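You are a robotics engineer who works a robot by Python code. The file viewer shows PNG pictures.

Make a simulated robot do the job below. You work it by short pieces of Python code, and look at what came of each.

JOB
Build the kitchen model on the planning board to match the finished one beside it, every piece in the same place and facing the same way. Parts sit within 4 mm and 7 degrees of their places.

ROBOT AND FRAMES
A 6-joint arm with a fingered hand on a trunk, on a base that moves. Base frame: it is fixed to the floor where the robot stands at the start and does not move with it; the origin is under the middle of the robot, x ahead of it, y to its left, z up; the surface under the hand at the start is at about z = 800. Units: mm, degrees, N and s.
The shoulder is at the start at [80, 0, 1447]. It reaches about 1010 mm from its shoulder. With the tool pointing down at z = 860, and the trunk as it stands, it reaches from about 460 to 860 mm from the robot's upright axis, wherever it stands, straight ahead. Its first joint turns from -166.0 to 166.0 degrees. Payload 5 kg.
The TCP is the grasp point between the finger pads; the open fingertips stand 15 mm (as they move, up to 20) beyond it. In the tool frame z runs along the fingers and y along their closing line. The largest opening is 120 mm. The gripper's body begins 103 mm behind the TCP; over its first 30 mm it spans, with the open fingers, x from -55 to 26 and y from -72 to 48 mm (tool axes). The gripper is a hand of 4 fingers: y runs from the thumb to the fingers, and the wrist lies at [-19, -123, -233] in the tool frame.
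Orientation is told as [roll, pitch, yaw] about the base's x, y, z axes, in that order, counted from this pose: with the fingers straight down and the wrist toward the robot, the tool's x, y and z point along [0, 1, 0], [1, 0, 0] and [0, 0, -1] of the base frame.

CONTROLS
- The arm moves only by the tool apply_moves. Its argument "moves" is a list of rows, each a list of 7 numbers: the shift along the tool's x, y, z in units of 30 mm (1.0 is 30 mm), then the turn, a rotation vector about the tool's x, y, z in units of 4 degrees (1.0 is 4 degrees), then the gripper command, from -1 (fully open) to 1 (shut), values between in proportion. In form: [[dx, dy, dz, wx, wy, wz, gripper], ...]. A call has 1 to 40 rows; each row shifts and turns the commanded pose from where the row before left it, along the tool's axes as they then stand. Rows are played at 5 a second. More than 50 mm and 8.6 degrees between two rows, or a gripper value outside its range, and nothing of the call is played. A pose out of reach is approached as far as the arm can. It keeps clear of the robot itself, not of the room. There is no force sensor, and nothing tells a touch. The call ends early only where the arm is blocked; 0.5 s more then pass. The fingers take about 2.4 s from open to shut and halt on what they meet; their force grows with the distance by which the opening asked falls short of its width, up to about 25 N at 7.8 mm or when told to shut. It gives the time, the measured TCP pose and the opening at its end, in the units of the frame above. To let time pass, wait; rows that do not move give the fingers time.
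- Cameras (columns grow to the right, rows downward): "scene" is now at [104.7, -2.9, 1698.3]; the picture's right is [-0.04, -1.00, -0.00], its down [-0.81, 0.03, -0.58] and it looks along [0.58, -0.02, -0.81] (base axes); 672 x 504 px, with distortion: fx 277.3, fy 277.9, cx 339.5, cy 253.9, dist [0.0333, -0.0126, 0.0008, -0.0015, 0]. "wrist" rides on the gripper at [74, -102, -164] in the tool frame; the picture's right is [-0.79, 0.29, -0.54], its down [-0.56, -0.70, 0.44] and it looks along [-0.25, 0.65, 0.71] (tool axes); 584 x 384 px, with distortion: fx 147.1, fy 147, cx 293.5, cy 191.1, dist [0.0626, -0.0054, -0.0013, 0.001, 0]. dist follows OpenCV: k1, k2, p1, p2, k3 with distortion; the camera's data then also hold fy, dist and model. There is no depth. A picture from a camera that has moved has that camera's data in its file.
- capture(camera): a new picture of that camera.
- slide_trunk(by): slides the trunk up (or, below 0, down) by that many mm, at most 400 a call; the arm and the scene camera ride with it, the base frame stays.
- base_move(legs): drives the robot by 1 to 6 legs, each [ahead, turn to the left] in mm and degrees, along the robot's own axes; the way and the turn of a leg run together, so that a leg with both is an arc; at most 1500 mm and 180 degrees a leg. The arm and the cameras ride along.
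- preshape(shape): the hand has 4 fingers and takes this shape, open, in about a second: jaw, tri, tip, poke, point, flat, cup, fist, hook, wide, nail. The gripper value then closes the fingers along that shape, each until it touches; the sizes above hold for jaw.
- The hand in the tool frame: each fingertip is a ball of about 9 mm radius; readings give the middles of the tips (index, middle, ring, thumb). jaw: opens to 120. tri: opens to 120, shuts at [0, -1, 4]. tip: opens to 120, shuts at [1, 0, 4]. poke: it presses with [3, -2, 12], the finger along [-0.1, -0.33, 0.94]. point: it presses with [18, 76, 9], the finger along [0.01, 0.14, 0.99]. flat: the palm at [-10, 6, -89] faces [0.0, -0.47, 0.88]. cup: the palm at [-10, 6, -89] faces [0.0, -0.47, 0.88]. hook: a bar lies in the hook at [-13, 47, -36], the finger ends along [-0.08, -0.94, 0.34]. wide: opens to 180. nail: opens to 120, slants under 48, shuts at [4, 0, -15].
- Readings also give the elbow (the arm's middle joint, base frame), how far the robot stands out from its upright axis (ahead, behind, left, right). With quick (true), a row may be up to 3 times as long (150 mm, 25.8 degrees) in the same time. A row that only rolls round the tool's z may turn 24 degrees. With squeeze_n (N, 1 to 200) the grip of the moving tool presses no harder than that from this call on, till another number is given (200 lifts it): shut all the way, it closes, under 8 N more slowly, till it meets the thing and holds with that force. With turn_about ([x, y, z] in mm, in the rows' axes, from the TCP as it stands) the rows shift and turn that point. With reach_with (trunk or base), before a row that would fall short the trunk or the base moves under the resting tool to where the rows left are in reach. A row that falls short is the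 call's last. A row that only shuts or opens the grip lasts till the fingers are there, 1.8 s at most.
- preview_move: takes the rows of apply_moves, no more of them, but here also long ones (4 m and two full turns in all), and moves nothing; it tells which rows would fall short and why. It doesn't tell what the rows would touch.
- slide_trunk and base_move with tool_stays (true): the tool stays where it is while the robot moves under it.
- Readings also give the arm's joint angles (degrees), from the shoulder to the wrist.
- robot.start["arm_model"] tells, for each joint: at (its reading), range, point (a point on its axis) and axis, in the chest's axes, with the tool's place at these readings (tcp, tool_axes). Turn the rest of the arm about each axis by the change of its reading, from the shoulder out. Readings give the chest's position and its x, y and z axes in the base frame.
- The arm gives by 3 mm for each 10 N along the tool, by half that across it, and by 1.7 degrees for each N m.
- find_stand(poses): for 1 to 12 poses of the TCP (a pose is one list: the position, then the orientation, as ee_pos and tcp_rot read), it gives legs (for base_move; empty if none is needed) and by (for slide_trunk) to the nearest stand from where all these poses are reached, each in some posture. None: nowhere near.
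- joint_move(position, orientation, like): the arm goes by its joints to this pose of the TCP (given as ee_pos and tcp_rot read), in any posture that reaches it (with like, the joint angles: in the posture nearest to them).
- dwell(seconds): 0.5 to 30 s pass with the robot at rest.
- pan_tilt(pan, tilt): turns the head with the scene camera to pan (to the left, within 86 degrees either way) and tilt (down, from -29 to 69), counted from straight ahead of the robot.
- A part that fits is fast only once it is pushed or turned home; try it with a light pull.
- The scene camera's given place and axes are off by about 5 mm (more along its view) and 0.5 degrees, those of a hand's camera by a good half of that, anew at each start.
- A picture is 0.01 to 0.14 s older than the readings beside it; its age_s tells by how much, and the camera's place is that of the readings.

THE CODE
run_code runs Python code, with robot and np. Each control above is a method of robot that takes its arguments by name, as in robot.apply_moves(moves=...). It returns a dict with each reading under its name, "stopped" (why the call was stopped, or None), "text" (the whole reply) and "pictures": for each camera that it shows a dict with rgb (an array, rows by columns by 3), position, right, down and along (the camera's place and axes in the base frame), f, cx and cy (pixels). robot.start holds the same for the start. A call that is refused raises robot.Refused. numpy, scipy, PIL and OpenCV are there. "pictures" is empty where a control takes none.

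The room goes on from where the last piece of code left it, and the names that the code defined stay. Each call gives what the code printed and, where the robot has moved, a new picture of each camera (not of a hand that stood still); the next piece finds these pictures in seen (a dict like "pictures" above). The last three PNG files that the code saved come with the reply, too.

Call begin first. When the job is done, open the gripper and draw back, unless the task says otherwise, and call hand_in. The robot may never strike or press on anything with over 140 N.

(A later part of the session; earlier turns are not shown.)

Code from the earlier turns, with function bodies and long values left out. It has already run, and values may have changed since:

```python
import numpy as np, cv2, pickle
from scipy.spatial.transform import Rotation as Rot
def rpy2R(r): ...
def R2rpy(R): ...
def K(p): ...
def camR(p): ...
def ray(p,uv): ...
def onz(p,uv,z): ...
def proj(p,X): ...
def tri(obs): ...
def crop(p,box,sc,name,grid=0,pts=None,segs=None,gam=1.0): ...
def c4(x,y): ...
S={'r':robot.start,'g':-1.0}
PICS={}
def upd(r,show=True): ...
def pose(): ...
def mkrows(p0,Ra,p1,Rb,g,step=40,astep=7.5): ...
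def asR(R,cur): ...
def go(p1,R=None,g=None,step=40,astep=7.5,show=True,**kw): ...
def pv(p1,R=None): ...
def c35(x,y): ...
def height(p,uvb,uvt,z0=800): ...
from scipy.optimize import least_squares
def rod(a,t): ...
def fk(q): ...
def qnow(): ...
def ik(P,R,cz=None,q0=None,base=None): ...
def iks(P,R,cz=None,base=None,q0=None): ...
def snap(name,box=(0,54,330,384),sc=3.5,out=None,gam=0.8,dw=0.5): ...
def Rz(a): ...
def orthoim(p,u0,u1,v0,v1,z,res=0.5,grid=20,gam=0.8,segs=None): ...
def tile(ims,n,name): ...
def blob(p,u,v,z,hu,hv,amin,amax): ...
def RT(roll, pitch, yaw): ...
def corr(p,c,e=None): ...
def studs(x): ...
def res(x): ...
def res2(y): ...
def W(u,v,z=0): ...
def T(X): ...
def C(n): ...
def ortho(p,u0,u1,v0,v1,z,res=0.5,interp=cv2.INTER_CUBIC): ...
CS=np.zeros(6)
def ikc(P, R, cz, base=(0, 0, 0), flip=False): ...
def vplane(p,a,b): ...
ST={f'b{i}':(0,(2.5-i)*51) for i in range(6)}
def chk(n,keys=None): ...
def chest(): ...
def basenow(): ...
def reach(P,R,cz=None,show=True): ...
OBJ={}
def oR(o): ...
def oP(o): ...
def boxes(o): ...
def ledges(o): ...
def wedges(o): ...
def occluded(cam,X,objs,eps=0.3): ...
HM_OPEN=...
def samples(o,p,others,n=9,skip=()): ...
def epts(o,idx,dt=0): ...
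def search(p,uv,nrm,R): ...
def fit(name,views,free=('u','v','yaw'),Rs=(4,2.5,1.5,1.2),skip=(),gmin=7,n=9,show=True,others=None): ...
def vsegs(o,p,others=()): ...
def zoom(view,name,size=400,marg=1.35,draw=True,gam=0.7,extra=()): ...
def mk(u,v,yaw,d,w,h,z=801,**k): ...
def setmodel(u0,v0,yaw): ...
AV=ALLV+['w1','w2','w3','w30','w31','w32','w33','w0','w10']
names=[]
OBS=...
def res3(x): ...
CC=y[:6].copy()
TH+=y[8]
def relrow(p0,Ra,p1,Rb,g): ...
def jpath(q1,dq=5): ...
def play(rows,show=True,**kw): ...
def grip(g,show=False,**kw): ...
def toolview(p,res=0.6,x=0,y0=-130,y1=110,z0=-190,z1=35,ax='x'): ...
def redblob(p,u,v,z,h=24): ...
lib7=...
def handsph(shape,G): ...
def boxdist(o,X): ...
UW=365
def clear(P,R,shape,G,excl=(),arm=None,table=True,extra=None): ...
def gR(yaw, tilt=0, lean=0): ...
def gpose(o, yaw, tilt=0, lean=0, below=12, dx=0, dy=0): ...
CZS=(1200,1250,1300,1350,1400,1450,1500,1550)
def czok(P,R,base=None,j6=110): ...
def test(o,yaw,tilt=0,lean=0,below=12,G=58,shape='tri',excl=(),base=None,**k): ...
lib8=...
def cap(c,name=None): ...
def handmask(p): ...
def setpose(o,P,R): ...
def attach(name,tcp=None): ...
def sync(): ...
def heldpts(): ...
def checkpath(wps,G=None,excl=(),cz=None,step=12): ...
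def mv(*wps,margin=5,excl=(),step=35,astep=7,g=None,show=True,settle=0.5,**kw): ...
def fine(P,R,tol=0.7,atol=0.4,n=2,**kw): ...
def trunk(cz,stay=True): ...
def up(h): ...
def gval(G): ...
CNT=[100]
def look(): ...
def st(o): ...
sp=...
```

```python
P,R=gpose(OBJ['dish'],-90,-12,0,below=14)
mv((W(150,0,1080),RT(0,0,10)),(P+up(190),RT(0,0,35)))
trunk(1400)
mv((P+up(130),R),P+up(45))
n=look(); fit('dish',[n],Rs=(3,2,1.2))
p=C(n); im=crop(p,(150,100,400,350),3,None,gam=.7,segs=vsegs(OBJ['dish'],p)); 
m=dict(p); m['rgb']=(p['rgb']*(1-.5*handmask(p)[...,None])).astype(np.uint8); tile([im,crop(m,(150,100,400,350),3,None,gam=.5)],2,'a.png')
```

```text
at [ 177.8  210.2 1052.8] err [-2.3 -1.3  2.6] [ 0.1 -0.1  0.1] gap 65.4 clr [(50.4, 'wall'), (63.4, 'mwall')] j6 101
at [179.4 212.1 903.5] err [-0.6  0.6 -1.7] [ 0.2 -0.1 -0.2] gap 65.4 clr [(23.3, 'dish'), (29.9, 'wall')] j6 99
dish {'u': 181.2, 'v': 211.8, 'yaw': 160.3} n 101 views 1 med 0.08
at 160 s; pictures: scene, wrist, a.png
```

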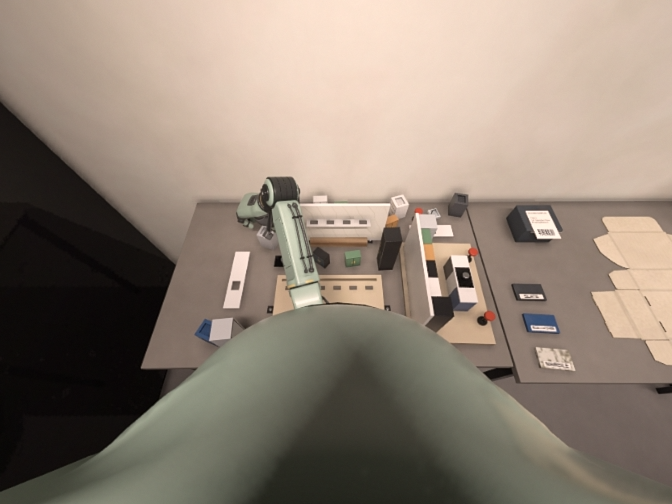

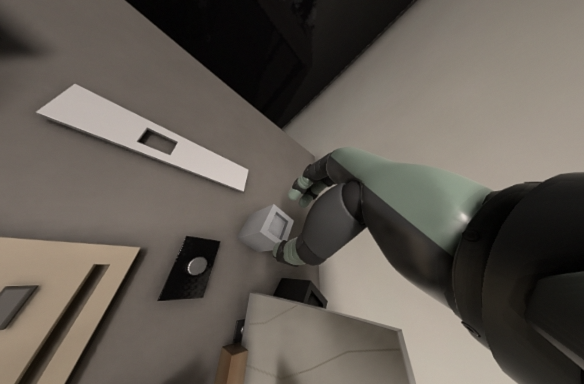

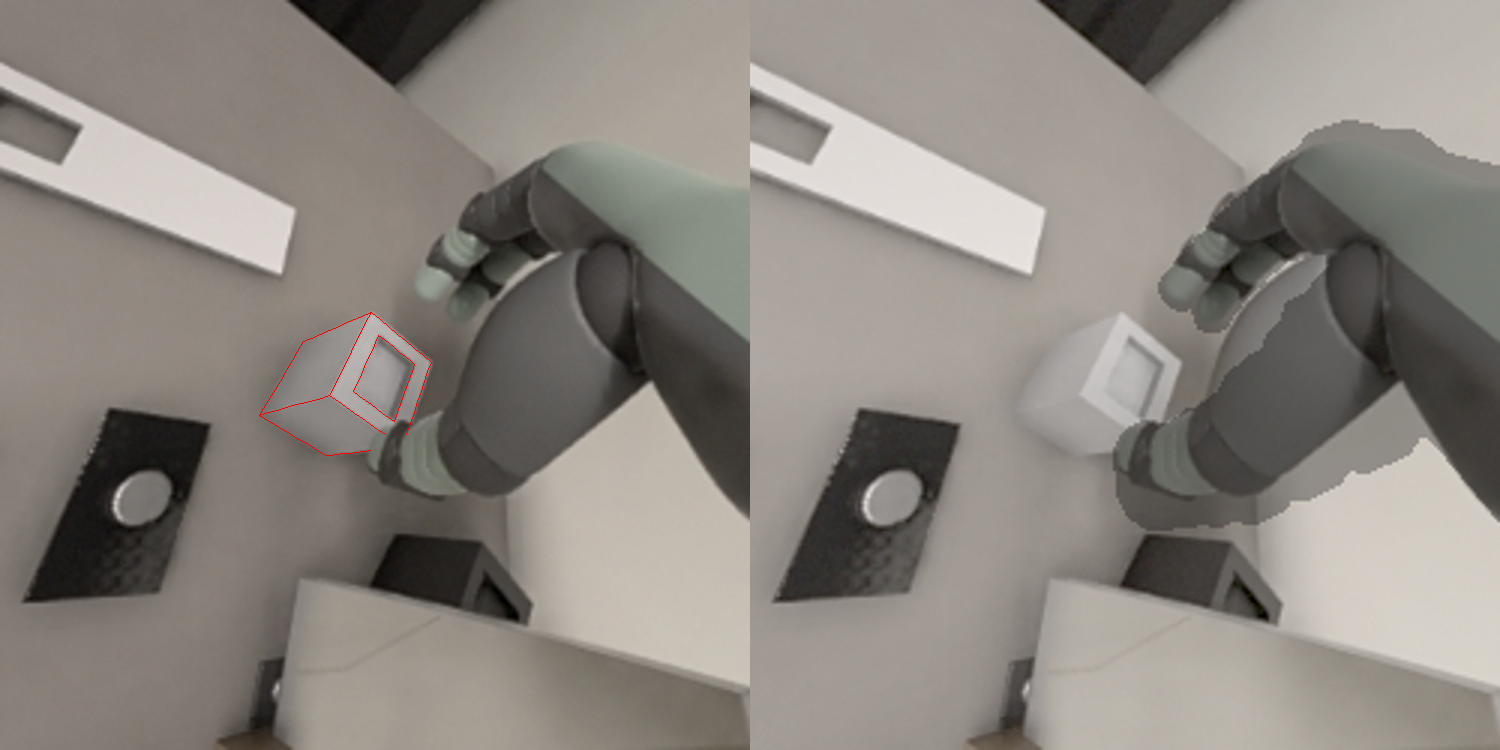

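```python
src=open('lib7.py').read().replace("ip=(0,I([-28,-39,-48,-55,-70]),-18);mp=(0,I([-38,-44,-50,-53,-60]),-61)","ip=(2,I([-27,-38,-47,-54,-70]),-18);mp=(6,I([-38,-44,-50,-53,-60]),-61)").replace("ip=(0,I([-42,-53,-64,-64,-64]),-22);mp=(0,I([-48,-55,-59,-59,-59]),-64)","ip=(4,I([-42,-53,-64,-64,-64]),-22);mp=(7,I([-48,-55,-59,-59,-59]),-64)").replace("cap_(mp,(3,-36,-115),16,20)","cap_(mp,(9,-40,-88),16,20,3);cap_((9,-40,-88),(10,-32,-112),20,16,3)")
open('lib7.py','w').write(src); exec(src)
P,R=gpose(OBJ['dish'],-90,-12,0,below=14)
mv((P,R),margin=4,step=20); fine(P,R)
r=grip(1,squeeze_n=10); upd(robot.dwell(seconds=0.6),False); print(S['r']['finger_gap'],S['r']['fingertips'],T(S['r']['ee_pos']))
n1=look(); attach('dish'); fit('dish',[n1],Rs=(2,1.2)); attach('dish')
mv(P+up(25),margin=-2,step=10)
n=look(); print(st('dish')); fit('dish',[n],('u','v','z','yaw','rx','ry'),Rs=(2.5,1.5,1.2)); print(S['r']['finger_gap'],S['r']['fingertips'])
tile([zoom(n1,'dish',500,2),zoom(n,'dish',500,2)],2,'a.png')
```

```text
at [180.2 213.2 859.8] err [-0.2  1.1 -0.4] [-0.3  0.2  0.3] gap 65.4 clr [(7.1, 'dish'), (15.1, 'wall')] j6 81
fine [179.2 212.3 860.1] err [-1.2  0.2 -0.1] [ 0.1 -0.3  0.3]
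45.0 [[10.3, 30.2, 4.9], [-11.3, 30.3, 4.3], [-33.5, -6.5, -77.5], [-0.3, -34.2, 2.9]] [179.29041492 212.29611095 860.        ]
dish {'u': 179.8, 'v': 211.0, 'yaw': 160.9} n 50 views 1 med 0.12
at [182.2 212.8 885. ] err [ 1.8  0.7 -0.2] [-0.1  0.   0. ] gap 45.0 clr [(12.4, 'table'), (20.2, 'wall')] j6 80
{'u': 182.7, 'v': 211.3, 'z': 824.8, 'yaw': 160.9, 'rx': 0.1, 'ry': -0.0}
dish {'u': 183.2, 'v': 210.7, 'z': 824.1, 'yaw': 161.0, 'rx': 0.6, 'ry': 0.4} n 57 views 1 med 0.06
45.0 [[10.3, 30.2, 4.9], [-11.3, 30.3, 4.3], [-32.3, -4.7, -77.6], [0.0, -35.0, 2.5]]
at 167 s; pictures: scene, wrist, a.png
```

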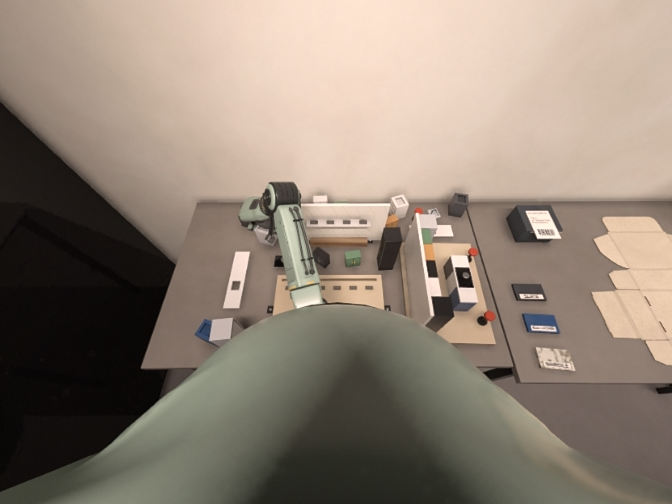

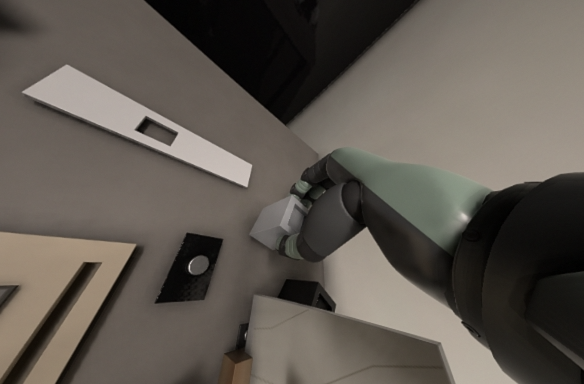

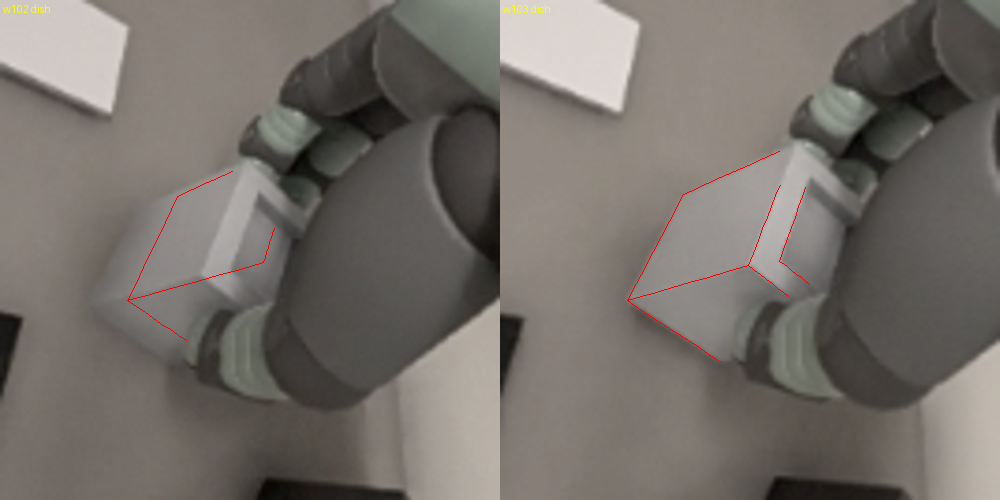

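```python
lib9=r'''
CMD=list(pose())
def play(rows,show=True,**kw):
    for i in range(0,len(rows),40):
        r=upd(robot.apply_moves(moves=rows[i:i+40],**kw),show)
        if r.get('stopped') or 'out of reach' in r['text']:
            print('!!',r['text']); CMD[:]=pose(); r['stopped']=r.get('stopped') or 'short'; break
        for w in rows[i:i+40]:
            CMD[0]=CMD[0]+CMD[1]@np.array(w[:3])*30; CMD[1]=CMD[1]@Rot.from_rotvec(np.radians(np.array(w[3:6])*4)).as_matrix()
    return r
def blend(k):
    P,R=pose();CMD[0]=CMD[0]+k*(P-CMD[0]);CMD[1]=CMD[1]@Rot.from_rotvec(k*Rot.from_matrix(CMD[1].T@R).as_rotvec()).as_matrix()
def rerr(R,Ra): return np.degrees(Rot.from_matrix(Rz(-TH)@R@Ra.T@Rz(TH)).as_rotvec())
def mv(*wps,margin=5,excl=(),step=35,astep=7,g=None,show=True,settle=0.5,k=0.3,**kw):
    cur=CMD[1];L=[]
    for w in wps:
        P,R=w if isinstance(w,tuple) else (w,None)
        cur=asR(R,cur);L.append((np.array(P,float),cur))
    c,bad,j6=checkpath(L,excl=excl)
    if bad is not None or c[0][0]<margin: raise RuntimeError(f'not moved: clearance {c} unreachable {bad} j6 {j6}')
    if g is not None: S['g']=float(g)
    P0,Ra=CMD;rows=[]
    for i,(P1,Rb) in enumerate(L): rows+=mkrows(P0,Ra,P1,Rb,S['g'],step,astep)+([[0,0,0,0,0,0,S['g']]] if i<len(L)-1 else []);P0,Ra=P1,Rb
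    r=play(rows,False,**kw)
    if r.get('stopped'): sync();raise RuntimeError('stopped '+r['text'])
    if settle: upd(robot.dwell(seconds=settle),False)
    sync();P,R=pose();blend(k)
    if show: print('at',T(P).round(1),'err',(T(P)-T(P0)).round(1),rerr(R,Ra).round(1),'gap',S['r']['finger_gap'],'clr',c[:2],'j6',j6)
def nudge(d,dR=None,show=True,step=10,**kw):
    # relative shift in the board frame, unchecked
    P0,Ra=CMD;P1=P0+Rz(TH)@np.array(d,float);Rb=Ra if dR is None else Rz(TH)@Rot.from_rotvec(np.radians(dR)).as_matrix()@Rz(-TH)@Ra
    r=play(mkrows(P0,Ra,P1,Rb,S['g'],step,3),False,**kw);upd(robot.dwell(seconds=0.5),False);sync();P,R=pose()
    if show: print('nudge',T(P).round(1),'err',(T(P)-T(P1)).round(1),rerr(R,Rb).round(1),'gap',S['r']['finger_gap'])
    return T(P)-T(P1)
def trunk(cz,stay=True):
    d=cz-chest()[0][2]
    if abs(d)>8:
        r=upd(robot.slide_trunk(by=float(d),tool_stays=stay),False);sync();CMD[:]=pose()
        if r.get('stopped'): print('trunk',r['text'])
def shape(sh,G=None):
    upd(robot.preshape(shape=sh),False);S['g']=-1
    if G: grip(gval(G));upd(robot.dwell(seconds=0.5),False)
def tcpfor(u,v,z,yaw,rx=0,ry=0):
    n,t,M=S['held'];o=dict(u=u,v=v,z=z,yaw=yaw,rx=rx,ry=ry);R=oR(o)@M.T;return oP(o)-R@t,R
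def release(G,slow=True):
    G0=S['r']['finger_gap'];rows=[[0,0,0,0,0,0,gval(g)] for g in ([G0+2,G0+6,G] if slow else [G])]
    S['g']=gval(G);play(rows,False);upd(robot.dwell(seconds=0.6),False);sync();S['held']=None
'''
open('lib9.py','w').write(lib9); exec(lib9)
OBJ['dish'].update(rx=0,ry=0); fit('dish',[n],('u','v','z','yaw'),Rs=(1.2,)); attach('dish')
P,R=tcpfor(215,300,830,50)
mv((P,R))
P,R=tcpfor(215,300,800.3,50)
mv((P+up(5),R),margin=-1,step=12); mv((P,R),margin=-2,step=3)
n=look(); release(64); n2=look(); fit('dish',[n2],Rs=(2.5,1.5,1.2))
mv(P+up(60),margin=2)
n=look(); OBJ['dish'].update(z=799.8); fit('dish',[n],Rs=(2.5,1.5,1.2)); tile([zoom(n2,'dish',500,2),zoom(n,'dish',500,2)],2,'a.png')
```

```text
dish {'u': 183.4, 'v': 211.1, 'z': 823.3, 'yaw': 160.9} n 54 views 1 med 0.08
at [216.7 299.5 892.1] err [-0.2 -1.   0.4] [ 0.  -0.1 -0. ] gap 44.1 clr [(23.6, 'table'), (32.6, 'wall')] j6 92
at [216.6 300.  866. ] err [-0.4 -0.5 -1. ] [ 0.  -0.1 -0. ] gap 44.1 clr [(5.3, 'table'), (40.1, 'top')] j6 90
at [216.1 300.8 862.6] err [-0.9  0.3  0.6] [ 0.  -0.1 -0. ] gap 44.1 clr [(0.3, 'table'), (40.3, 'top')] j6 85
dish {'u': 215.6, 'v': 305.7, 'yaw': 48.8} n 68 views 1 med 0.16
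at [217.  301.1 922.1] err [0.1 0.5 0.1] [ 0.  -0.1 -0. ] gap 63.9 clr [(2.4, 'dish'), (61.2, 'table')] j6 96
dish {'u': 216.5, 'v': 303.0, 'yaw': 49.5} n 100 views 1 med 0.09
at 178 s; pictures: scene, wrist, a.png
```

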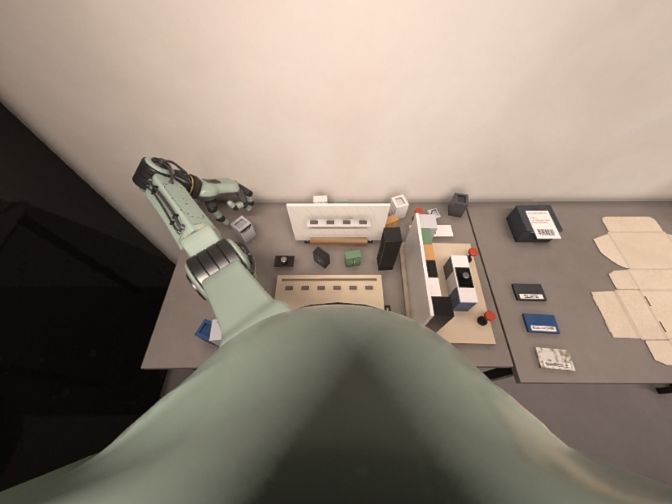

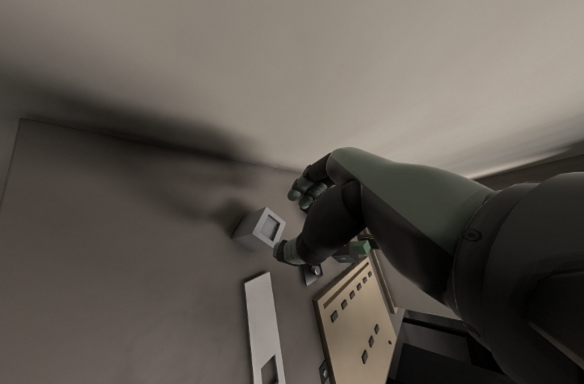

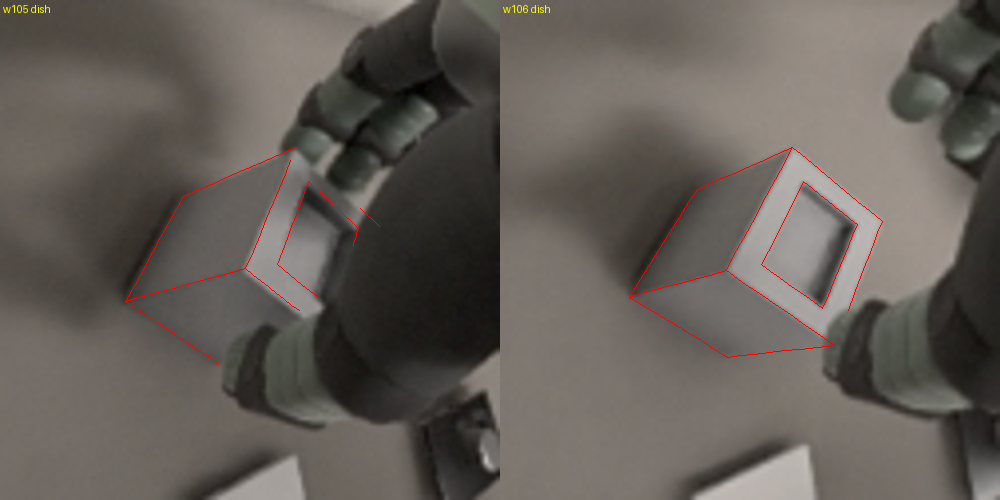

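```python
def intool(o,n):
    P,R=PICS[n]['tcp']; return (R.T@(oP(o)+oR(o)@[0,0,o['h']-14]-P)).round(1)
for n,z in [('w101',799.8),('w102',799.8),('w103',824.8),('w104',800.5),('w105',799.8),('w106',799.8)]:
    o=dict(OBJ['dish'],z=z,rx=0,ry=0)
    if n<'w104': o.update(u=181,v=211.3,yaw=160.5)
    else: o.update(u=216,v=302)
    fit(o,[n],Rs=(2.5,1.5,1.2),others=[],n=15,show=False); a=st(o); t=intool(o,n)
    fit(o,[n],('u','v','z','yaw','rx','ry'),Rs=(1.5,1.2),others=[],n=15,show=False)
    print(n,a,t,'| free',st(o),intool(o,n),PICS[n]['tips'][0],PICS[n]['tips'][3])
```

```text
w101 {'u': 181.2, 'v': 211.8, 'z': 799.8, 'yaw': 160.2, 'rx': 0, 'ry': 0} [ 8.2  0.1 47. ] | free {'u': 180.6, 'v': 211.5, 'z': 801.1, 'yaw': 160.3, 'rx': -0.2, 'ry': 0.2} [ 8.5 -0.5 45.7] [10.6, 41.8, 5.7] [-0.1, -43.5, 2.9]
w102 {'u': 179.9, 'v': 211.0, 'z': 799.8, 'yaw': 160.9, 'rx': 0, 'ry': 0} [-0.  -1.1  4.3] | free {'u': 180.8, 'v': 211.3, 'z': 798.6, 'yaw': 161.1, 'rx': 0.2, 'ry': 0.1} [-0.4 -0.3  5.6] [10.3, 30.2, 4.9] [-0.3, -34.2, 2.9]
w103 {'u': 182.5, 'v': 210.8, 'z': 824.8, 'yaw': 160.9, 'rx': 0, 'ry': 0} [-0.  -1.8  4.3] | free {'u': 183.2, 'v': 210.7, 'z': 824.0, 'yaw': 161.1, 'rx': 0.6, 'ry': 0.4} [-0.2 -1.   5.2] [10.3, 30.2, 4.9] [0.0, -35.0, 2.5]
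w104 {'u': 216.0, 'v': 302.8, 'z': 800.5, 'yaw': 49.0, 'rx': 0, 'ry': 0} [ 2.7 -1.4  5.7] | free {'u': 215.8, 'v': 304.5, 'z': 800.4, 'yaw': 48.7, 'rx': 0.8, 'ry': -1.0} [ 2.9 -1.8  5.8] [10.3, 30.2, 4.9] [0.0, -35.0, 2.5]
w105 {'u': 215.8, 'v': 304.5, 'z': 799.8, 'yaw': 48.5, 'rx': 0, 'ry': 0} [ 4.  -2.7  6.4] | free {'u': 216.0, 'v': 304.5, 'z': 799.1, 'yaw': 48.7, 'rx': 0.3, 'ry': -0.5} [ 3.8 -2.3  7.1] [10.8, 41.0, 5.1] [-0.6, -42.5, 4.0]
w106 {'u': 216.4, 'v': 303.0, 'z': 799.8, 'yaw': 49.4, 'rx': 0, 'ry': 0} [14.9 -2.1 64.6] | free {'u': 216.6, 'v': 303.0, 'z': 799.4, 'yaw': 49.5, 'rx': 0.1, 'ry': -0.4} [14.8 -1.9 65. ] [10.8, 41.0, 5.1] [-0.6, -42.5, 4.0]
at 178 s; pictures: none, as the robot has not moved
```

```python
for n in ['w101','w102','w103','w104','w105','w106']:
    p=PICS[n];P,R=p['tcp']; print(n,(R.T@(p['position']-P)).round(2),(camR(p)@R).round(4)[2],p['age_s'])
tile([crop(PICS[n],(235,170,335,270),5,None,grid=10,gam=.6) for n in ['w102','w103','w104']],3,'a.png')
```

```text
w101 [  73.08 -101.05 -165.06] [-0.2484  0.6538  0.7148] 0.112
w102 [  72.73 -100.97 -162.57] [-0.2511  0.653   0.7146] 0.112
w103 [  73.38 -101.79 -163.46] [-0.2533  0.6532  0.7136] 0.118
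w104 [  76.02 -101.48 -162.58] [-0.2515  0.6518  0.7154] 0.105
w105 [  76.02 -101.48 -162.58] [-0.2515  0.6518  0.7154] 0.116
w106 [  74.77 -101.21 -163.54] [-0.2513  0.6517  0.7156] 0.125
at 178 s; pictures: a.png
```

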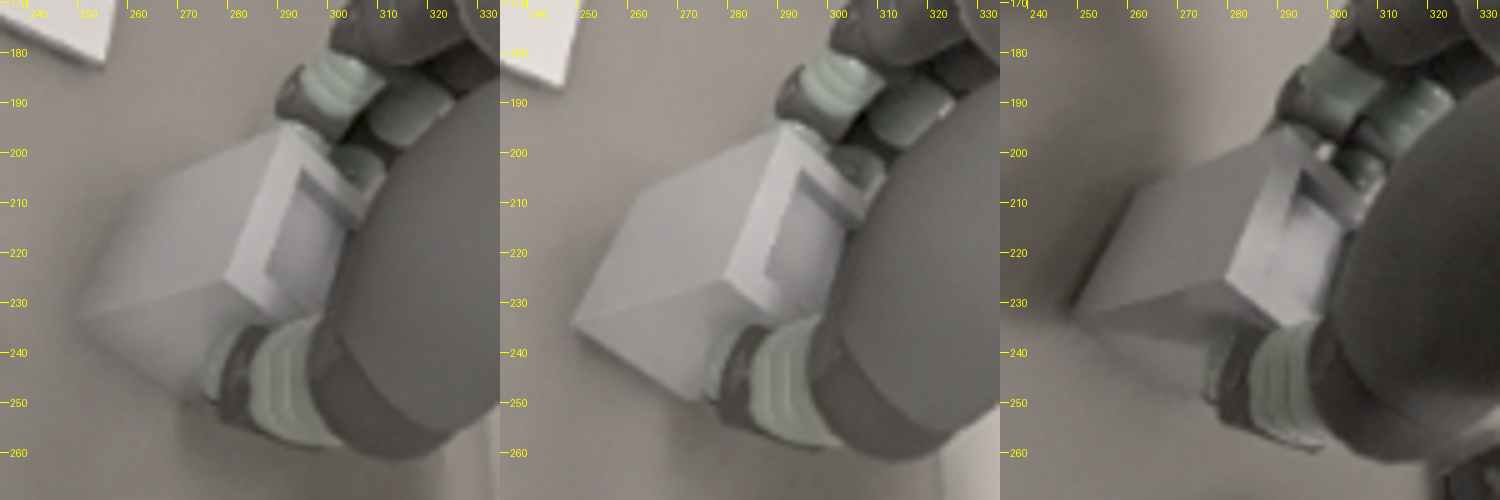

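```python
WN=[n for n in PICS if n[0]=='w' and 'tcp' in PICS[n]]
D=np.array([PICS[n]['tcp'][1].T@(PICS[n]['position']-PICS[n]['tcp'][0]) for n in WN]); print(D.mean(0).round(2),D.std(0).round(2))
RM=Rot.from_matrix([PICS[n]['tcp'][1].T@camR(PICS[n]).T for n in WN]); Rm=RM.mean(); print(np.degrees((Rm.inv()*RM).as_rotvec()).std(0).round(3))
MP,MR=D.mean(0),Rm.as_matrix()
def mixed(p,a,b=None):
    # camera from a blend of its own data (1-a) and of the TCP reading (a)
    if 'tcp' not in p or p['f']>200: return p
    b=a if b is None else b
    P,R=p['tcp'];q=dict(p);Rc=camR(p).T@MR.T;Pc=np.array(p['position'])-Rc@MP
    Rb=Rc@Rot.from_rotvec(b*Rot.from_matrix(Rc.T@R).as_rotvec()).as_matrix();Pb=Pc*(1-a)+P*a
    q['position']=Pb+Rb@MP;q['right'],q['down'],q['along']=(Rb@MR).T;q['tcp']=(Pb,Rb);return q
for a in (0,.3,.5,.7,1):
    PM={n:mixed(PICS[n],a) for n in names}
    def res3(x):
        c=x[:6];E=x[10:].reshape(-1,6);r=[]
        Q={n:corr(PM[n],c,E[i]) for i,n in enumerate(names)}
        for n,k,uv in OBS:
            X=W(x[6],x[7],x[9])+Rz(TH+x[8])@np.array([*ST[k],0]); r+=list((proj(Q[n],X)-uv)/0.15)
        return np.r_[r,c[:3]/3,c[3:]/0.3,(E[:,:3]/0.45).ravel(),(E[:,3:]/0.1).ravel()]
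    s=least_squares(res3,np.r_[CC,0,0,0,815,np.zeros(6*len(names))],loss='soft_l1'); y=s.x
    print(a,round(s.cost,1),y[:10].round(2),y[10:].reshape(-1,6).std(0).round(2))
```

```text
[  74.27 -101.43 -162.95] [1.3  1.04 0.87]
[0.094 0.078 0.075]
0 65.3 [ -1.06   2.45  -2.49   0.13  -0.14  -0.15   0.    -0.    -0.   815.36] [0.34 0.3  0.38 0.06 0.06 0.05]
0.3 59.1 [ -0.56   2.49  -2.89   0.17  -0.15  -0.17  -0.3   -0.4   -0.03 815.94] [0.22 0.23 0.32 0.05 0.06 0.04]
0.5 59.2 [ -0.25   2.46  -3.13   0.2   -0.16  -0.18  -0.54  -0.65  -0.05 816.33] [0.21 0.22 0.34 0.05 0.07 0.04]
0.7 62.7 [  0.07   2.45  -3.4    0.23  -0.18  -0.2   -0.75  -0.9   -0.08 816.74] [0.25 0.24 0.41 0.06 0.07 0.05]
1 72.8 [  0.54   2.46  -3.82   0.27  -0.19  -0.22  -1.02  -1.27  -0.12 817.35] [0.41 0.34 0.55 0.07 0.08 0.06]
at 178 s; pictures: none, as the robot has not moved
```

```python
a=0.4
PM={n:mixed(PICS[n],a) for n in names}
s=least_squares(res3,np.r_[CC,0,0,0,815,np.zeros(6*len(names))],loss='soft_l1'); y=s.x; print(y[:10].round(2))
CC=y[:6].copy(); O=W(y[6],y[7],0); TH+=y[8]; ZS=y[9]
PE={n:y[10:].reshape(-1,6)[i] for i,n in enumerate(names)}
lib10=r'''
def C(n):
    p=PICS[n] if isinstance(n,str) else n
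    return corr(mixed(p,0.4),CC if p['f']<200 else CS,PE.get(n) if isinstance(n,str) else None)
def tcpof(n):
    # TCP that goes with the (registered) camera of picture n
    p=C(n);q=corr(mixed(PICS[n],0.4),CC);P,R=q['tcp'];D=camR(p).T@camR(q)
    return p['position']+D@(P-q['position']),D@R
def sync(tcp=None):
    if S['held']:
        n,t,M=S['held'];P,R=tcp or pose();setpose(OBJ[n],P+R@t,R@M)
def look():
    CNT[0]+=1;n=f'w{CNT[0]}';cap('wrist',n);sync(tcpof(n));return n
def register(n,objs=(),show=True,hidden=()):
    # pose error of picture n from the visible studs and from the edges of known objects
    PE.pop(n,None);p0=C(n);hm=handmask(p0);L=[]
    for k,(u,v) in ST.items():
        if k in hidden: continue
        X=np.array([W(u+a,v+b,ZS) for a in(-9,0,9) for b in(-15,0,15)]);Xc=(X-p0['position'])@camR(p0).T
        if (Xc[:,2]<20).any() or (np.hypot(Xc[:,0],Xc[:,1])>2.3*Xc[:,2]).any(): continue
        uv=proj(p0,X)
        if not((uv>1).all() and (uv<[582,382]).all()) or hm[uv[:,1].astype(int),uv[:,0].astype(int)].any(): continue
        if occluded(p0['position'],X+up(1),[(o,-1) for kk,o in OBJ.items() if kk!='board']).any(): continue
        b=blob(p0,u,v,ZS,14,21,290,430) if k[0]!='s' else blob(p0,u,v,ZS,12,12,45,95)
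        if b and (k[0]=='s' or 23<b[4]<27.5) and abs(b[0]-u)<4 and abs(b[1]-v)<4: L.append((k,proj(p0,W(b[0],b[1],ZS))))
    e=np.zeros(6)
    for R in ((2.5,1.5,1.2) if objs else (1,)):
        p=corr(p0,np.zeros(6),e);M=[]
        for nm in objs:
            o=OBJ[nm];idx=samples(o,p,[q for q in OBJ.values() if q is not o],9)
            if len(idx)<3: continue
            X=epts(o,idx);uv=proj(p,X);tg=proj(p,epts(o,idx,.01))-uv;Ln=np.linalg.norm(tg,axis=1);tg/=Ln[:,None];nr=np.c_[tg[:,1],-tg[:,0]]
            off,g=search(p,uv,nr,R);k=(g>8)&(Ln*100>5);M.append((X[k],(uv+off[:,None]*nr)[k],nr[k]))
        def f(e):
            q=corr(p0,np.zeros(6),e)
            return np.concatenate([(proj(q,W(*ST[k],ZS))-uv)/0.15 for k,uv in L]+[((proj(q,X)-t)*nr).sum(1)/0.5 for X,t,nr in M if len(X)]+[e[:3]/0.6,e[3:]/0.08])
        e=least_squares(f,e,loss='soft_l1').x
    PE[n]=e;sync(tcpof(n))
    if show: print('reg',n,[k for k,_ in L],sum(len(m[0]) for m in M),(Rz(-TH)@e[:3]).round(1),e[3:].round(2))
    return len(L)
'''
open('lib10.py','w').write(lib10); exec(lib10)
for k in ['gbase','obase','wisl','oven','disl','bisl','wcab','ocab','dcab','gcab','tall']: fit(k,AV,('u','v','yaw','z'),Rs=(1.5,1.2))
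for k in ['top','itop','hob']: fit(k,AV,('u','v','yaw','z'),Rs=(1.5,1.2),n=15)
fit('board',AV,('u','v','yaw','h','w','d'),Rs=(1.5,1.2),n=15)
fit('wall',AV,('u','v','yaw','z','ry'),Rs=(1.5,1.2),n=15)
```

```text
[ -0.41   2.48  -3.01   0.18  -0.16  -0.17  -0.42  -0.52  -0.04 816.14]
gbase {'u': 288.1, 'v': -39.6, 'yaw': 1.6, 'z': 800.7} n 723 views 12 med 0.21
obase {'u': 271.4, 'v': -140.0, 'yaw': 4.5, 'z': 800.0} n 852 views 13 med 0.19
wisl {'u': 312.0, 'v': -251.1, 'yaw': -72.0, 'z': 800.7} n 1486 views 19 med 0.21
oven {'u': 261.4, 'v': 107.3, 'yaw': -123.5, 'z': 799.6} n 569 views 9 med 0.22
disl {'u': 322.0, 'v': -472.7, 'yaw': 78.0, 'z': 800.5} n 1537 views 17 med 0.18
bisl {'u': -145.6, 'v': 328.4, 'yaw': -21.7, 'z': 799.6} n 237 views 4 med 0.19
wcab {'u': 336.5, 'v': 37.3, 'yaw': 2.1, 'z': 799.5} n 498 views 10 med 0.18
ocab {'u': 240.3, 'v': -213.3, 'yaw': 25.3, 'z': 800.9} n 603 views 14 med 0.21
dcab {'u': 103.2, 'v': 27.5, 'yaw': -39.1, 'z': 800.0} n 1474 views 22 med 0.2
gcab {'u': 99.0, 'v': -76.7, 'yaw': 8.2, 'z': 800.2} n 1302 views 23 med 0.19
tall {'u': 95.5, 'v': -186.8, 'yaw': -87.8, 'z': 799.5} n 1072 views 25 med 0.27
top {'u': 38.9, 'v': 300.7, 'yaw': 90.1, 'z': 805.4} n 1768 views 15 med 0.18
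itop {'u': 225.6, 'v': -364.9, 'yaw': -0.0, 'z': 808.7} n 2019 views 19 med 0.15
hob {'u': 101.8, 'v': 154.3, 'yaw': -1.1, 'z': 807.7} n 1562 views 21 med 0.2
board {'u': -76.5, 'v': -0.1, 'yaw': -0.0, 'h': 14.4, 'w': 339.9, 'd': 247.0} n 964 views 24 med 0.12
wall {'u': 189.7, 'v': -30.2, 'yaw': 0.0, 'z': 811.6, 'ry': -1.9} n 2517 views 30 med 0.18
at 178 s; pictures: none, as the robot has not moved
```

```python
ZB=814.4; OBJ['board'].update(u=-76.5,v=0,yaw=0,h=14.4)
lib11=r'''
def pick(name,yaw,tilt=0,lean=0,below=14,sq=10,lift=25,margin=3,refit=True,d=None,**k):
    o=OBJ[name]
    if refit: n=look();fit(name,[n],Rs=(2.5,1.5,1.2),n=13)
    P,R=gpose(o,yaw,tilt,lean,below,**k);P=P+R@np.array([0,1.0,0])
    mv((P,R),margin=margin,step=15)
    grip(1,squeeze_n=sq);upd(robot.dwell(seconds=0.6),False)
    n=look();fit(name,[n],Rs=(2,1.2),n=13);attach(name,tcpof(n))
    print('gap',S['r']['finger_gap'],'tips',S['r']['fingertips'],'in tool',(S['held'][1]+S['held'][2]@[0,0,o['h']-below]).round(1))
    if lift:
        nudge(d if d is not None else [0,0,lift],step=8);n=look();q=dict(o);fit(q,[n],('u','v','z','yaw','rx','ry'),Rs=(2,1.2),n=13,show=False,others=[b for b in OBJ.values() if b is not o])
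        print('held model',st(o),'free fit',st(q))
    return n
def inhand(n,free=('u','v','z','yaw','rx','ry')):
    o=OBJ[S['held'][0]];q=dict(o);fit(q,[n],free,Rs=(2,1.2),n=13,show=False,others=[b for b in OBJ.values() if b is not o]);print('held model',st(o),'fit',st(q));return q
'''
open('lib11.py','w').write(lib11); exec(lib11)
OBJ['dish'].update(z=800,rx=0,ry=0)
P,R=gpose(OBJ['dish'],0,0,0,14)
mv((P+up(55),R))
n0=look(); im0=zoom(n0,'dish',450,1.6,draw=False)
n=pick('dish',0)
trunk(1450)
P,R=tcpfor(0,-25.5,ZB+10,0)
mv(W(180,290,950),(W(0,170,950),R),P+up(30),P)
n=look(); register(n); inhand(n)
tile([im0,zoom(n,'dish',450,3)],2,'a.png')
```

```text
at [217.5 303.2 914.6] err [ 0.9  0.2 -0.9] [ 0.2 -0.1 -0.1] gap 63.9 clr [(32.9, 'dish'), (68.3, 'room')] j6 95
dish {'u': 215.1, 'v': 303.6, 'yaw': 49.1} n 141 views 1 med 0.07
at [216.8 303.9 858.9] err [ 1.  -0.5 -1.6] [ 0.1  0.1 -0.1] gap 63.9 clr [(6.4, 'dish'), (46.0, 'table')] j6 74
dish {'u': 214.6, 'v': 302.2, 'yaw': 48.7} n 63 views 1 med 0.06
gap 40.9 tips [[12.4, 28.7, 5.1], [-10.0, 27.9, 4.7], [-32.2, -7.6, -74.8], [-0.3, -33.9, 3.4]] in tool [ 1.  -2.3  3.4]
nudge [216.4 303.  885.4] err [ 0.3 -1.3  0.4] [ 0.   0.1 -0.1] gap 40.9
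held model {'u': 214.1, 'v': 302.2, 'z': 826.2, 'yaw': 48.7, 'rx': 0.0, 'ry': 0.1} free fit {'u': 215.1, 'v': 302.3, 'z': 823.5, 'yaw': 48.8, 'rx': 0.1, 'ry': 0.6}
at [  3.  -27.1 887. ] err [ 0.7 -0.6  3.2] [-0.2  0.   0. ] gap 41.2 clr [(10.0, 'board'), (24.4, 'table')] j6 89
reg w111 ['b0', 'b1', 'b2', 'i0', 'i1', 'i2'] 0 [ 0.2 -0.1  0.1] [0.01 0.   0.02]
held model {'u': 0.4, 'v': -25.8, 'z': 827.0, 'yaw': 0.0, 'rx': -0.2, 'ry': -0.0} fit {'u': 1.1, 'v': -25.2, 'z': 825.6, 'yaw': -0.7, 'rx': 0.7, 'ry': -0.2}
at 193 s; pictures: scene, wrist, a.png
```

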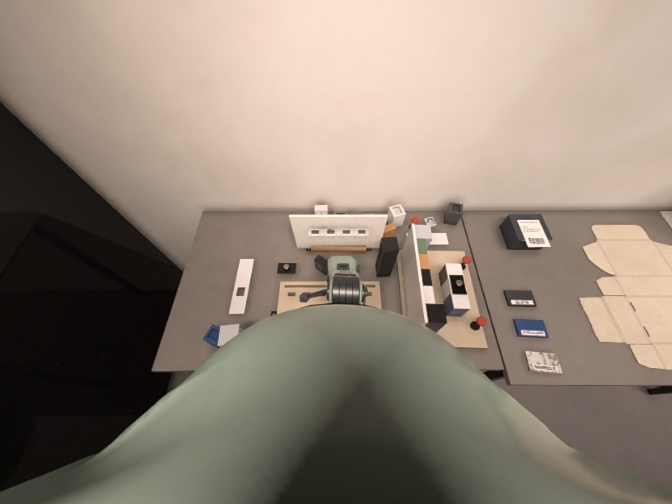

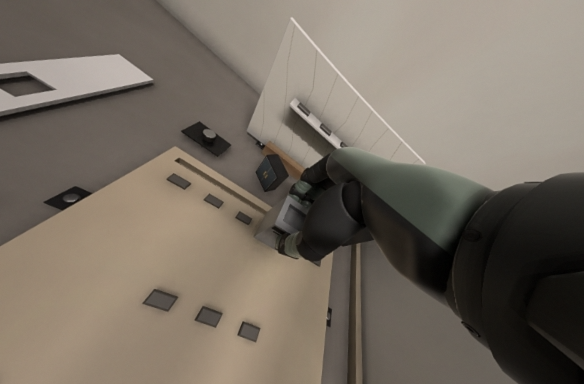

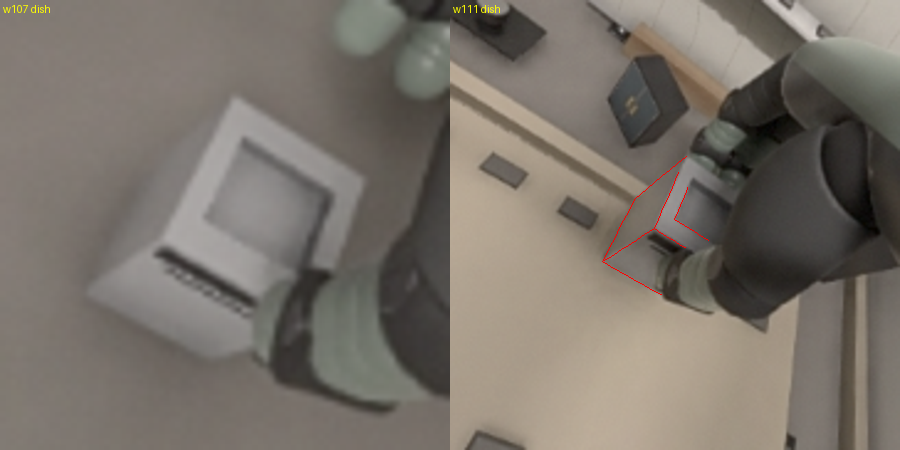

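```python
nudge([-0.6,0,-7],step=4); n=look(); register(n); inhand(n)
o=OBJ['dish']; nudge([-o['u']-0.3,-25.5-o['v'],-3],step=2)
for i in range(2):
    nudge([0,0,-1.7],step=2); n=look(); register(n); inhand(n)
zoom(n,'dish',600,2).save('a.png')
```

```text
nudge [  2.5 -26.3 878.9] err [0.6 0.4 1.2] [-0.1  0.1  0. ] gap 40.4
reg w112 ['b0', 'b1', 'i0', 'i1', 'i2'] 0 [ 0.1  0.2 -0.5] [-0.02  0.    0.03]
held model {'u': 0.3, 'v': -25.9, 'z': 820.4, 'yaw': 0.0, 'rx': -0.2, 'ry': 0.1} fit {'u': 0.6, 'v': -25.8, 'z': 819.0, 'yaw': -0.1, 'rx': 0.5, 'ry': 0.2}
nudge [  1.7 -26.5 875.2] err [ 0.4 -0.2  0.5] [-0.1  0.1  0. ] gap 40.4
nudge [  1.8 -26.4 875. ] err [ 0.4 -0.1  2. ] [-0.1  0.1  0. ] gap 40.4
reg w113 ['b0', 'b1', 'i0', 'i1', 'i2'] 0 [0.4 0.4 0.8] [-0.03  0.05  0.01]
held model {'u': -0.1, 'v': -25.8, 'z': 816.5, 'yaw': -0.0, 'rx': -0.1, 'ry': 0.0} fit {'u': 0.6, 'v': -25.9, 'z': 815.1, 'yaw': -0.1, 'rx': 0.4, 'ry': -0.0}
nudge [  2.4 -27.  875.4] err [ 1.1 -0.7  4.1] [-0.1  0.  -0.1] gap 40.7
reg w114 ['b0', 'b1', 'i0', 'i1', 'i2'] 0 [0.2 0.5 0.5] [-0.04  0.04 -0.02]
held model {'u': 0.0, 'v': -25.7, 'z': 816.1, 'yaw': -0.1, 'rx': -0.1, 'ry': -0.0} fit {'u': 0.2, 'v': -25.8, 'z': 815.6, 'yaw': -0.2, 'rx': 0.3, 'ry': 0.0}
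at 197 s; pictures: scene, wrist, a.png
```

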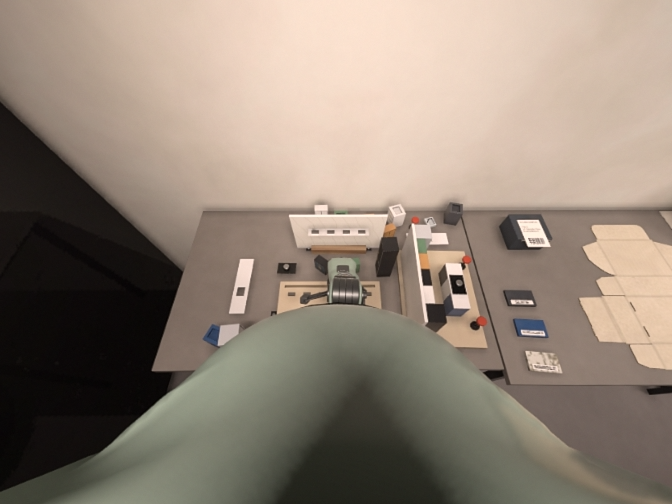

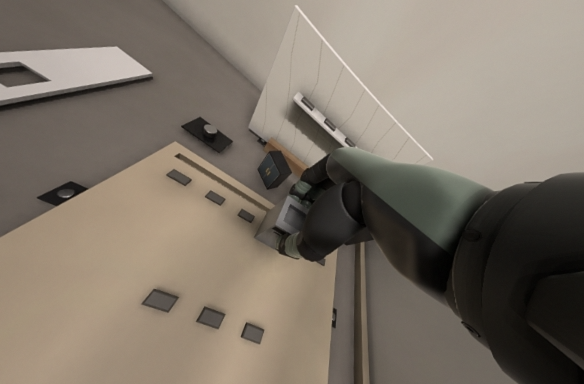

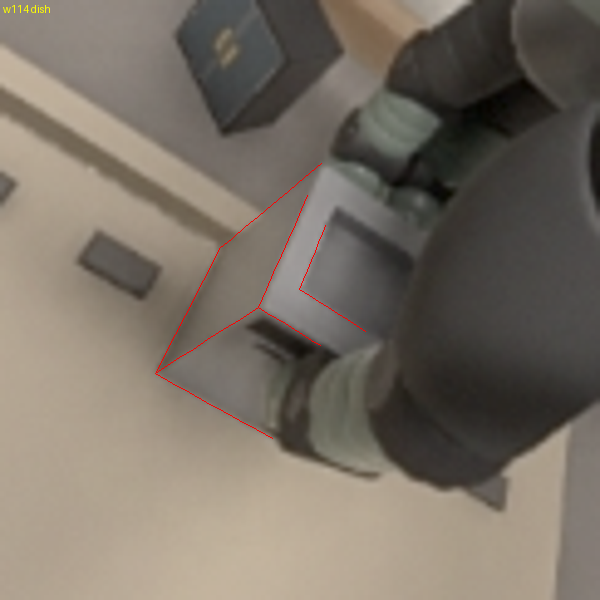

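```python
nudge([0,0,2.5]); release(60); nudge([0,0,45],step=15)
v1=look(); register(v1)
mv((W(-20,-90,925),RT(0,0,0))); v2=look(); register(v2)
mv((W(-60,-60,930),RT(0,-25,20))); v3=look(); register(v3)
for v in (v1,v2,v3):
    o=dict(OBJ['dish']); fit(o,[v],('u','v','z','yaw','rx','ry'),Rs=(2,1.2),n=15,others=[])
fit('dish',[v1,v2,v3],('u','v','z','yaw','rx','ry'),Rs=(2,1.2),n=15)
o=dict(OBJ['dish']); fit(o,[v1,v2,v3],('u','v','z','yaw','h','d','w'),Rs=(1.2,),n=15,others=[])
tile([zoom(v,'dish',500,1.6,draw=False) for v in (v1,v2,v3)],3,'a.png')
```

```text
nudge [  2.3 -26.9 875.8] err [ 1.  -0.6  2. ] [-0.1  0.1  0. ] gap 40.7
nudge [  1.4 -26.3 920.6] err [ 0.1 -0.   1.8] [-0.1  0.   0. ] gap 59.3
reg w115 ['b0', 'b1', 'b2', 'i0', 'i1', 'i2'] 0 [ 0.8  0.4 -0.6] [-0.01  0.02  0.01]
at [-18.3 -91.  926.2] err [ 1.7 -1.   1.2] [-0.1 -0.1  0.2] gap 59.3 clr [(24.6, 'dish'), (56.6, 'tall')] j6 80
reg w116 ['b0', 'b1', 'b2', 'i0', 'i1', 'i2'] 0 [ 0.3 -0.1 -0.2] [0.03 0.01 0.01]
!! t: 203.4
ee_pos: [581.8, -172.7, 926.2]
tcp_rot: [-0.1, -0.7, -14.6]
finger_gap: 59.3
shape: tri
fingertips: [[11.6, 39.8, 4.9], [-11.2, 39.2, 4.2], [-33.4, -8.1, -66.6], [-0.8, -39.7, 4.2]]
joint angles: [18.3, -16.0, 0.0, 131.1, 11.5, -79.3, -17.4]
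elbow: [186.0, 20.7, 1047.1]
out of reach, approached as far as the arm can: row 1 (row 1: the arm would meet the robot's body; short by 9.0 mm and 6.0 degrees)
joints allow a turn about the tool's z of: [0.0, -70.0]
trunk travel left (down, up): [-731.0, 109.0]
robot x, y, heading: [166.0, 0.2, -15.5]
stands out: [521.0, 296.0, 338.0, 338.0]
chest position: [171.5, 0.1, 1450.7]
chest axes: [[0.9649, -0.2626, 0.0002], [0.2626, 0.9649, 0.0], [-0.0002, 0.0, 1.0]]
head pan, tilt: [-0.1, 59.9]
Traceback (most recent call last):
  File "code50", line 5, in <module>
    mv((W(-60,-60,930),RT(0,-25,20))); v3=look(); register(v3)
    ~~^^^^^^^^^^^^^^^^^^^^^^^^^^^^^^^
RuntimeError: stopped t: 203.4
ee_pos: [581.8, -172.7, 926.2]
tcp_rot: [-0.1, -0.7, -14.6]
finger_gap: 59.3
shape: tri
fingertips: [[11.6, 39.8, 4.9], [-11.2, 39.2, 4.2], [-33.4, -8.1, -66.6], [-0.8, -39.7, 4.2]]
joint angles: [18.3, -16.0, 0.0, 131.1, 11.5, -79.3, -17.4]
elbow: [186.0, 20.7, 1047.1]
out of reach, approached as far as the arm can: row 1 (row 1: the arm would meet the robot's body; short by 9.0 mm and 6.0 degrees)
joints allow a turn about the tool's z of: [0.0, -70.0]
trunk travel left (down, up): [-731.0, 109.0]
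robot x, y, heading: [166.0, 0.2, -15.5]
stands out: [521.0, 296.0, 338.0, 338.0]
chest position: [171.5, 0.1, 1450.7]
chest axes: [[0.9649, -0.2626, 0.0002], [0.2626, 0.9649, 0.0], [-0.0002, 0.0, 1.0]]
head pan, tilt: [-0.1, 59.9]
at 203 s; pictures: scene, wrist
```

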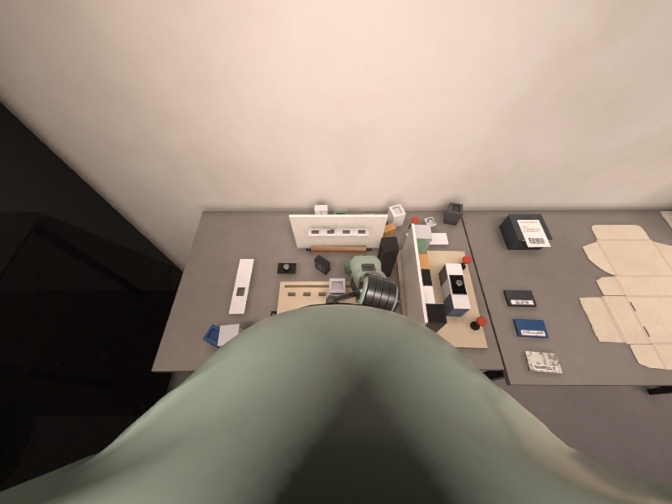

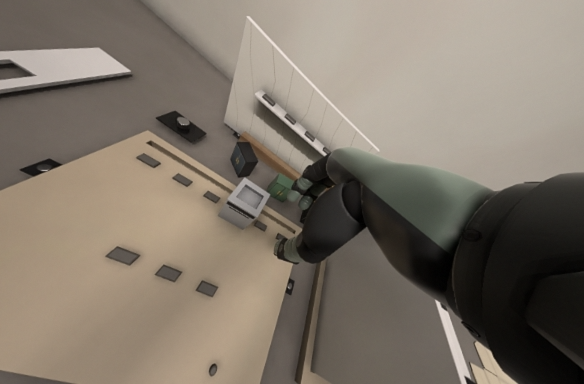

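```python
src=open('lib8.py').read(); 
import re
fn=src[src.index('def checkpath'):src.index('def mv(')].replace("if e>0.5 or q[2]<8:","if e>0.5 or q[2]<8 or (q[1]<-14.5 and q[1]<qnow()[1]-.3):"); exec(fn); open('lib12.py','w').write(fn)
mv((W(70,-60,930),RT(0,0,0))); v3=look(); register(v3)
mv((W(40,30,930),RT(0,0,-40))); v4=look(); register(v4)
VV=[v1,v2,v3,v4]
for v in VV:
    o=dict(OBJ['dish']); fit(o,[v],('u','v','z','yaw','rx','ry'),Rs=(2,1.2),n=15,others=[])
fit('dish',VV,('u','v','z','yaw','rx','ry'),Rs=(2,1.2),n=15)
o=dict(OBJ['dish']); fit(o,VV,('u','v','z','yaw','h','d','w'),Rs=(1.2,),n=15,others=[])
tile([zoom(v,'dish',400,1.6,draw=False) for v in VV],4,'a.png')
```

```text
at [ 69.5 -60.  928.9] err [-0.5 -0.  -1.1] [ 0.2 -0.  -0.3] gap 59.3 clr [(18.7, 'wall'), (32.9, 'dish')] j6 81
reg w117 ['b0', 'b1', 'b2', 'b5'] 0 [-0.3  0.9 -0.2] [-0.04 -0.01 -0.01]
at [ 39.7  30.5 929.9] err [-0.3  0.5 -0.1] [-0.2  0.1 -0.1] gap 59.3 clr [(24.0, 'wall'), (30.5, 'dish')] j6 96
reg w118 ['b0', 'b1', 'i0', 'i1', 'i2', 's1'] 0 [-1.1 -0.6  0. ] [ 0.01 -0.02 -0.01]
 {'u': -0.4, 'v': -25.3, 'z': 817.1, 'yaw': 0.2, 'rx': 0.2, 'ry': -0.1} n 151 views 1 med 0.06
 {'u': -0.6, 'v': -25.9, 'z': 817.9, 'yaw': 0.2, 'rx': -0.1, 'ry': -0.4} n 163 views 1 med 0.11
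 {'u': 1.8, 'v': -25.6, 'z': 816.3, 'yaw': 0.1, 'rx': 0.2, 'ry': -1.5} n 186 views 1 med 0.11
no edges
dish {'u': 1.1, 'v': -25.7, 'z': 816.3, 'yaw': 0.3, 'rx': 0.2, 'ry': -1.0} n 444 views 3 med 0.1
 {'u': 1.3, 'v': -25.7, 'z': 813.1, 'yaw': 0.2, 'h': 72.9, 'd': 48.4, 'w': 49.9} n 493 views 3 med 0.1
at 208 s; pictures: scene, wrist, a.png
```

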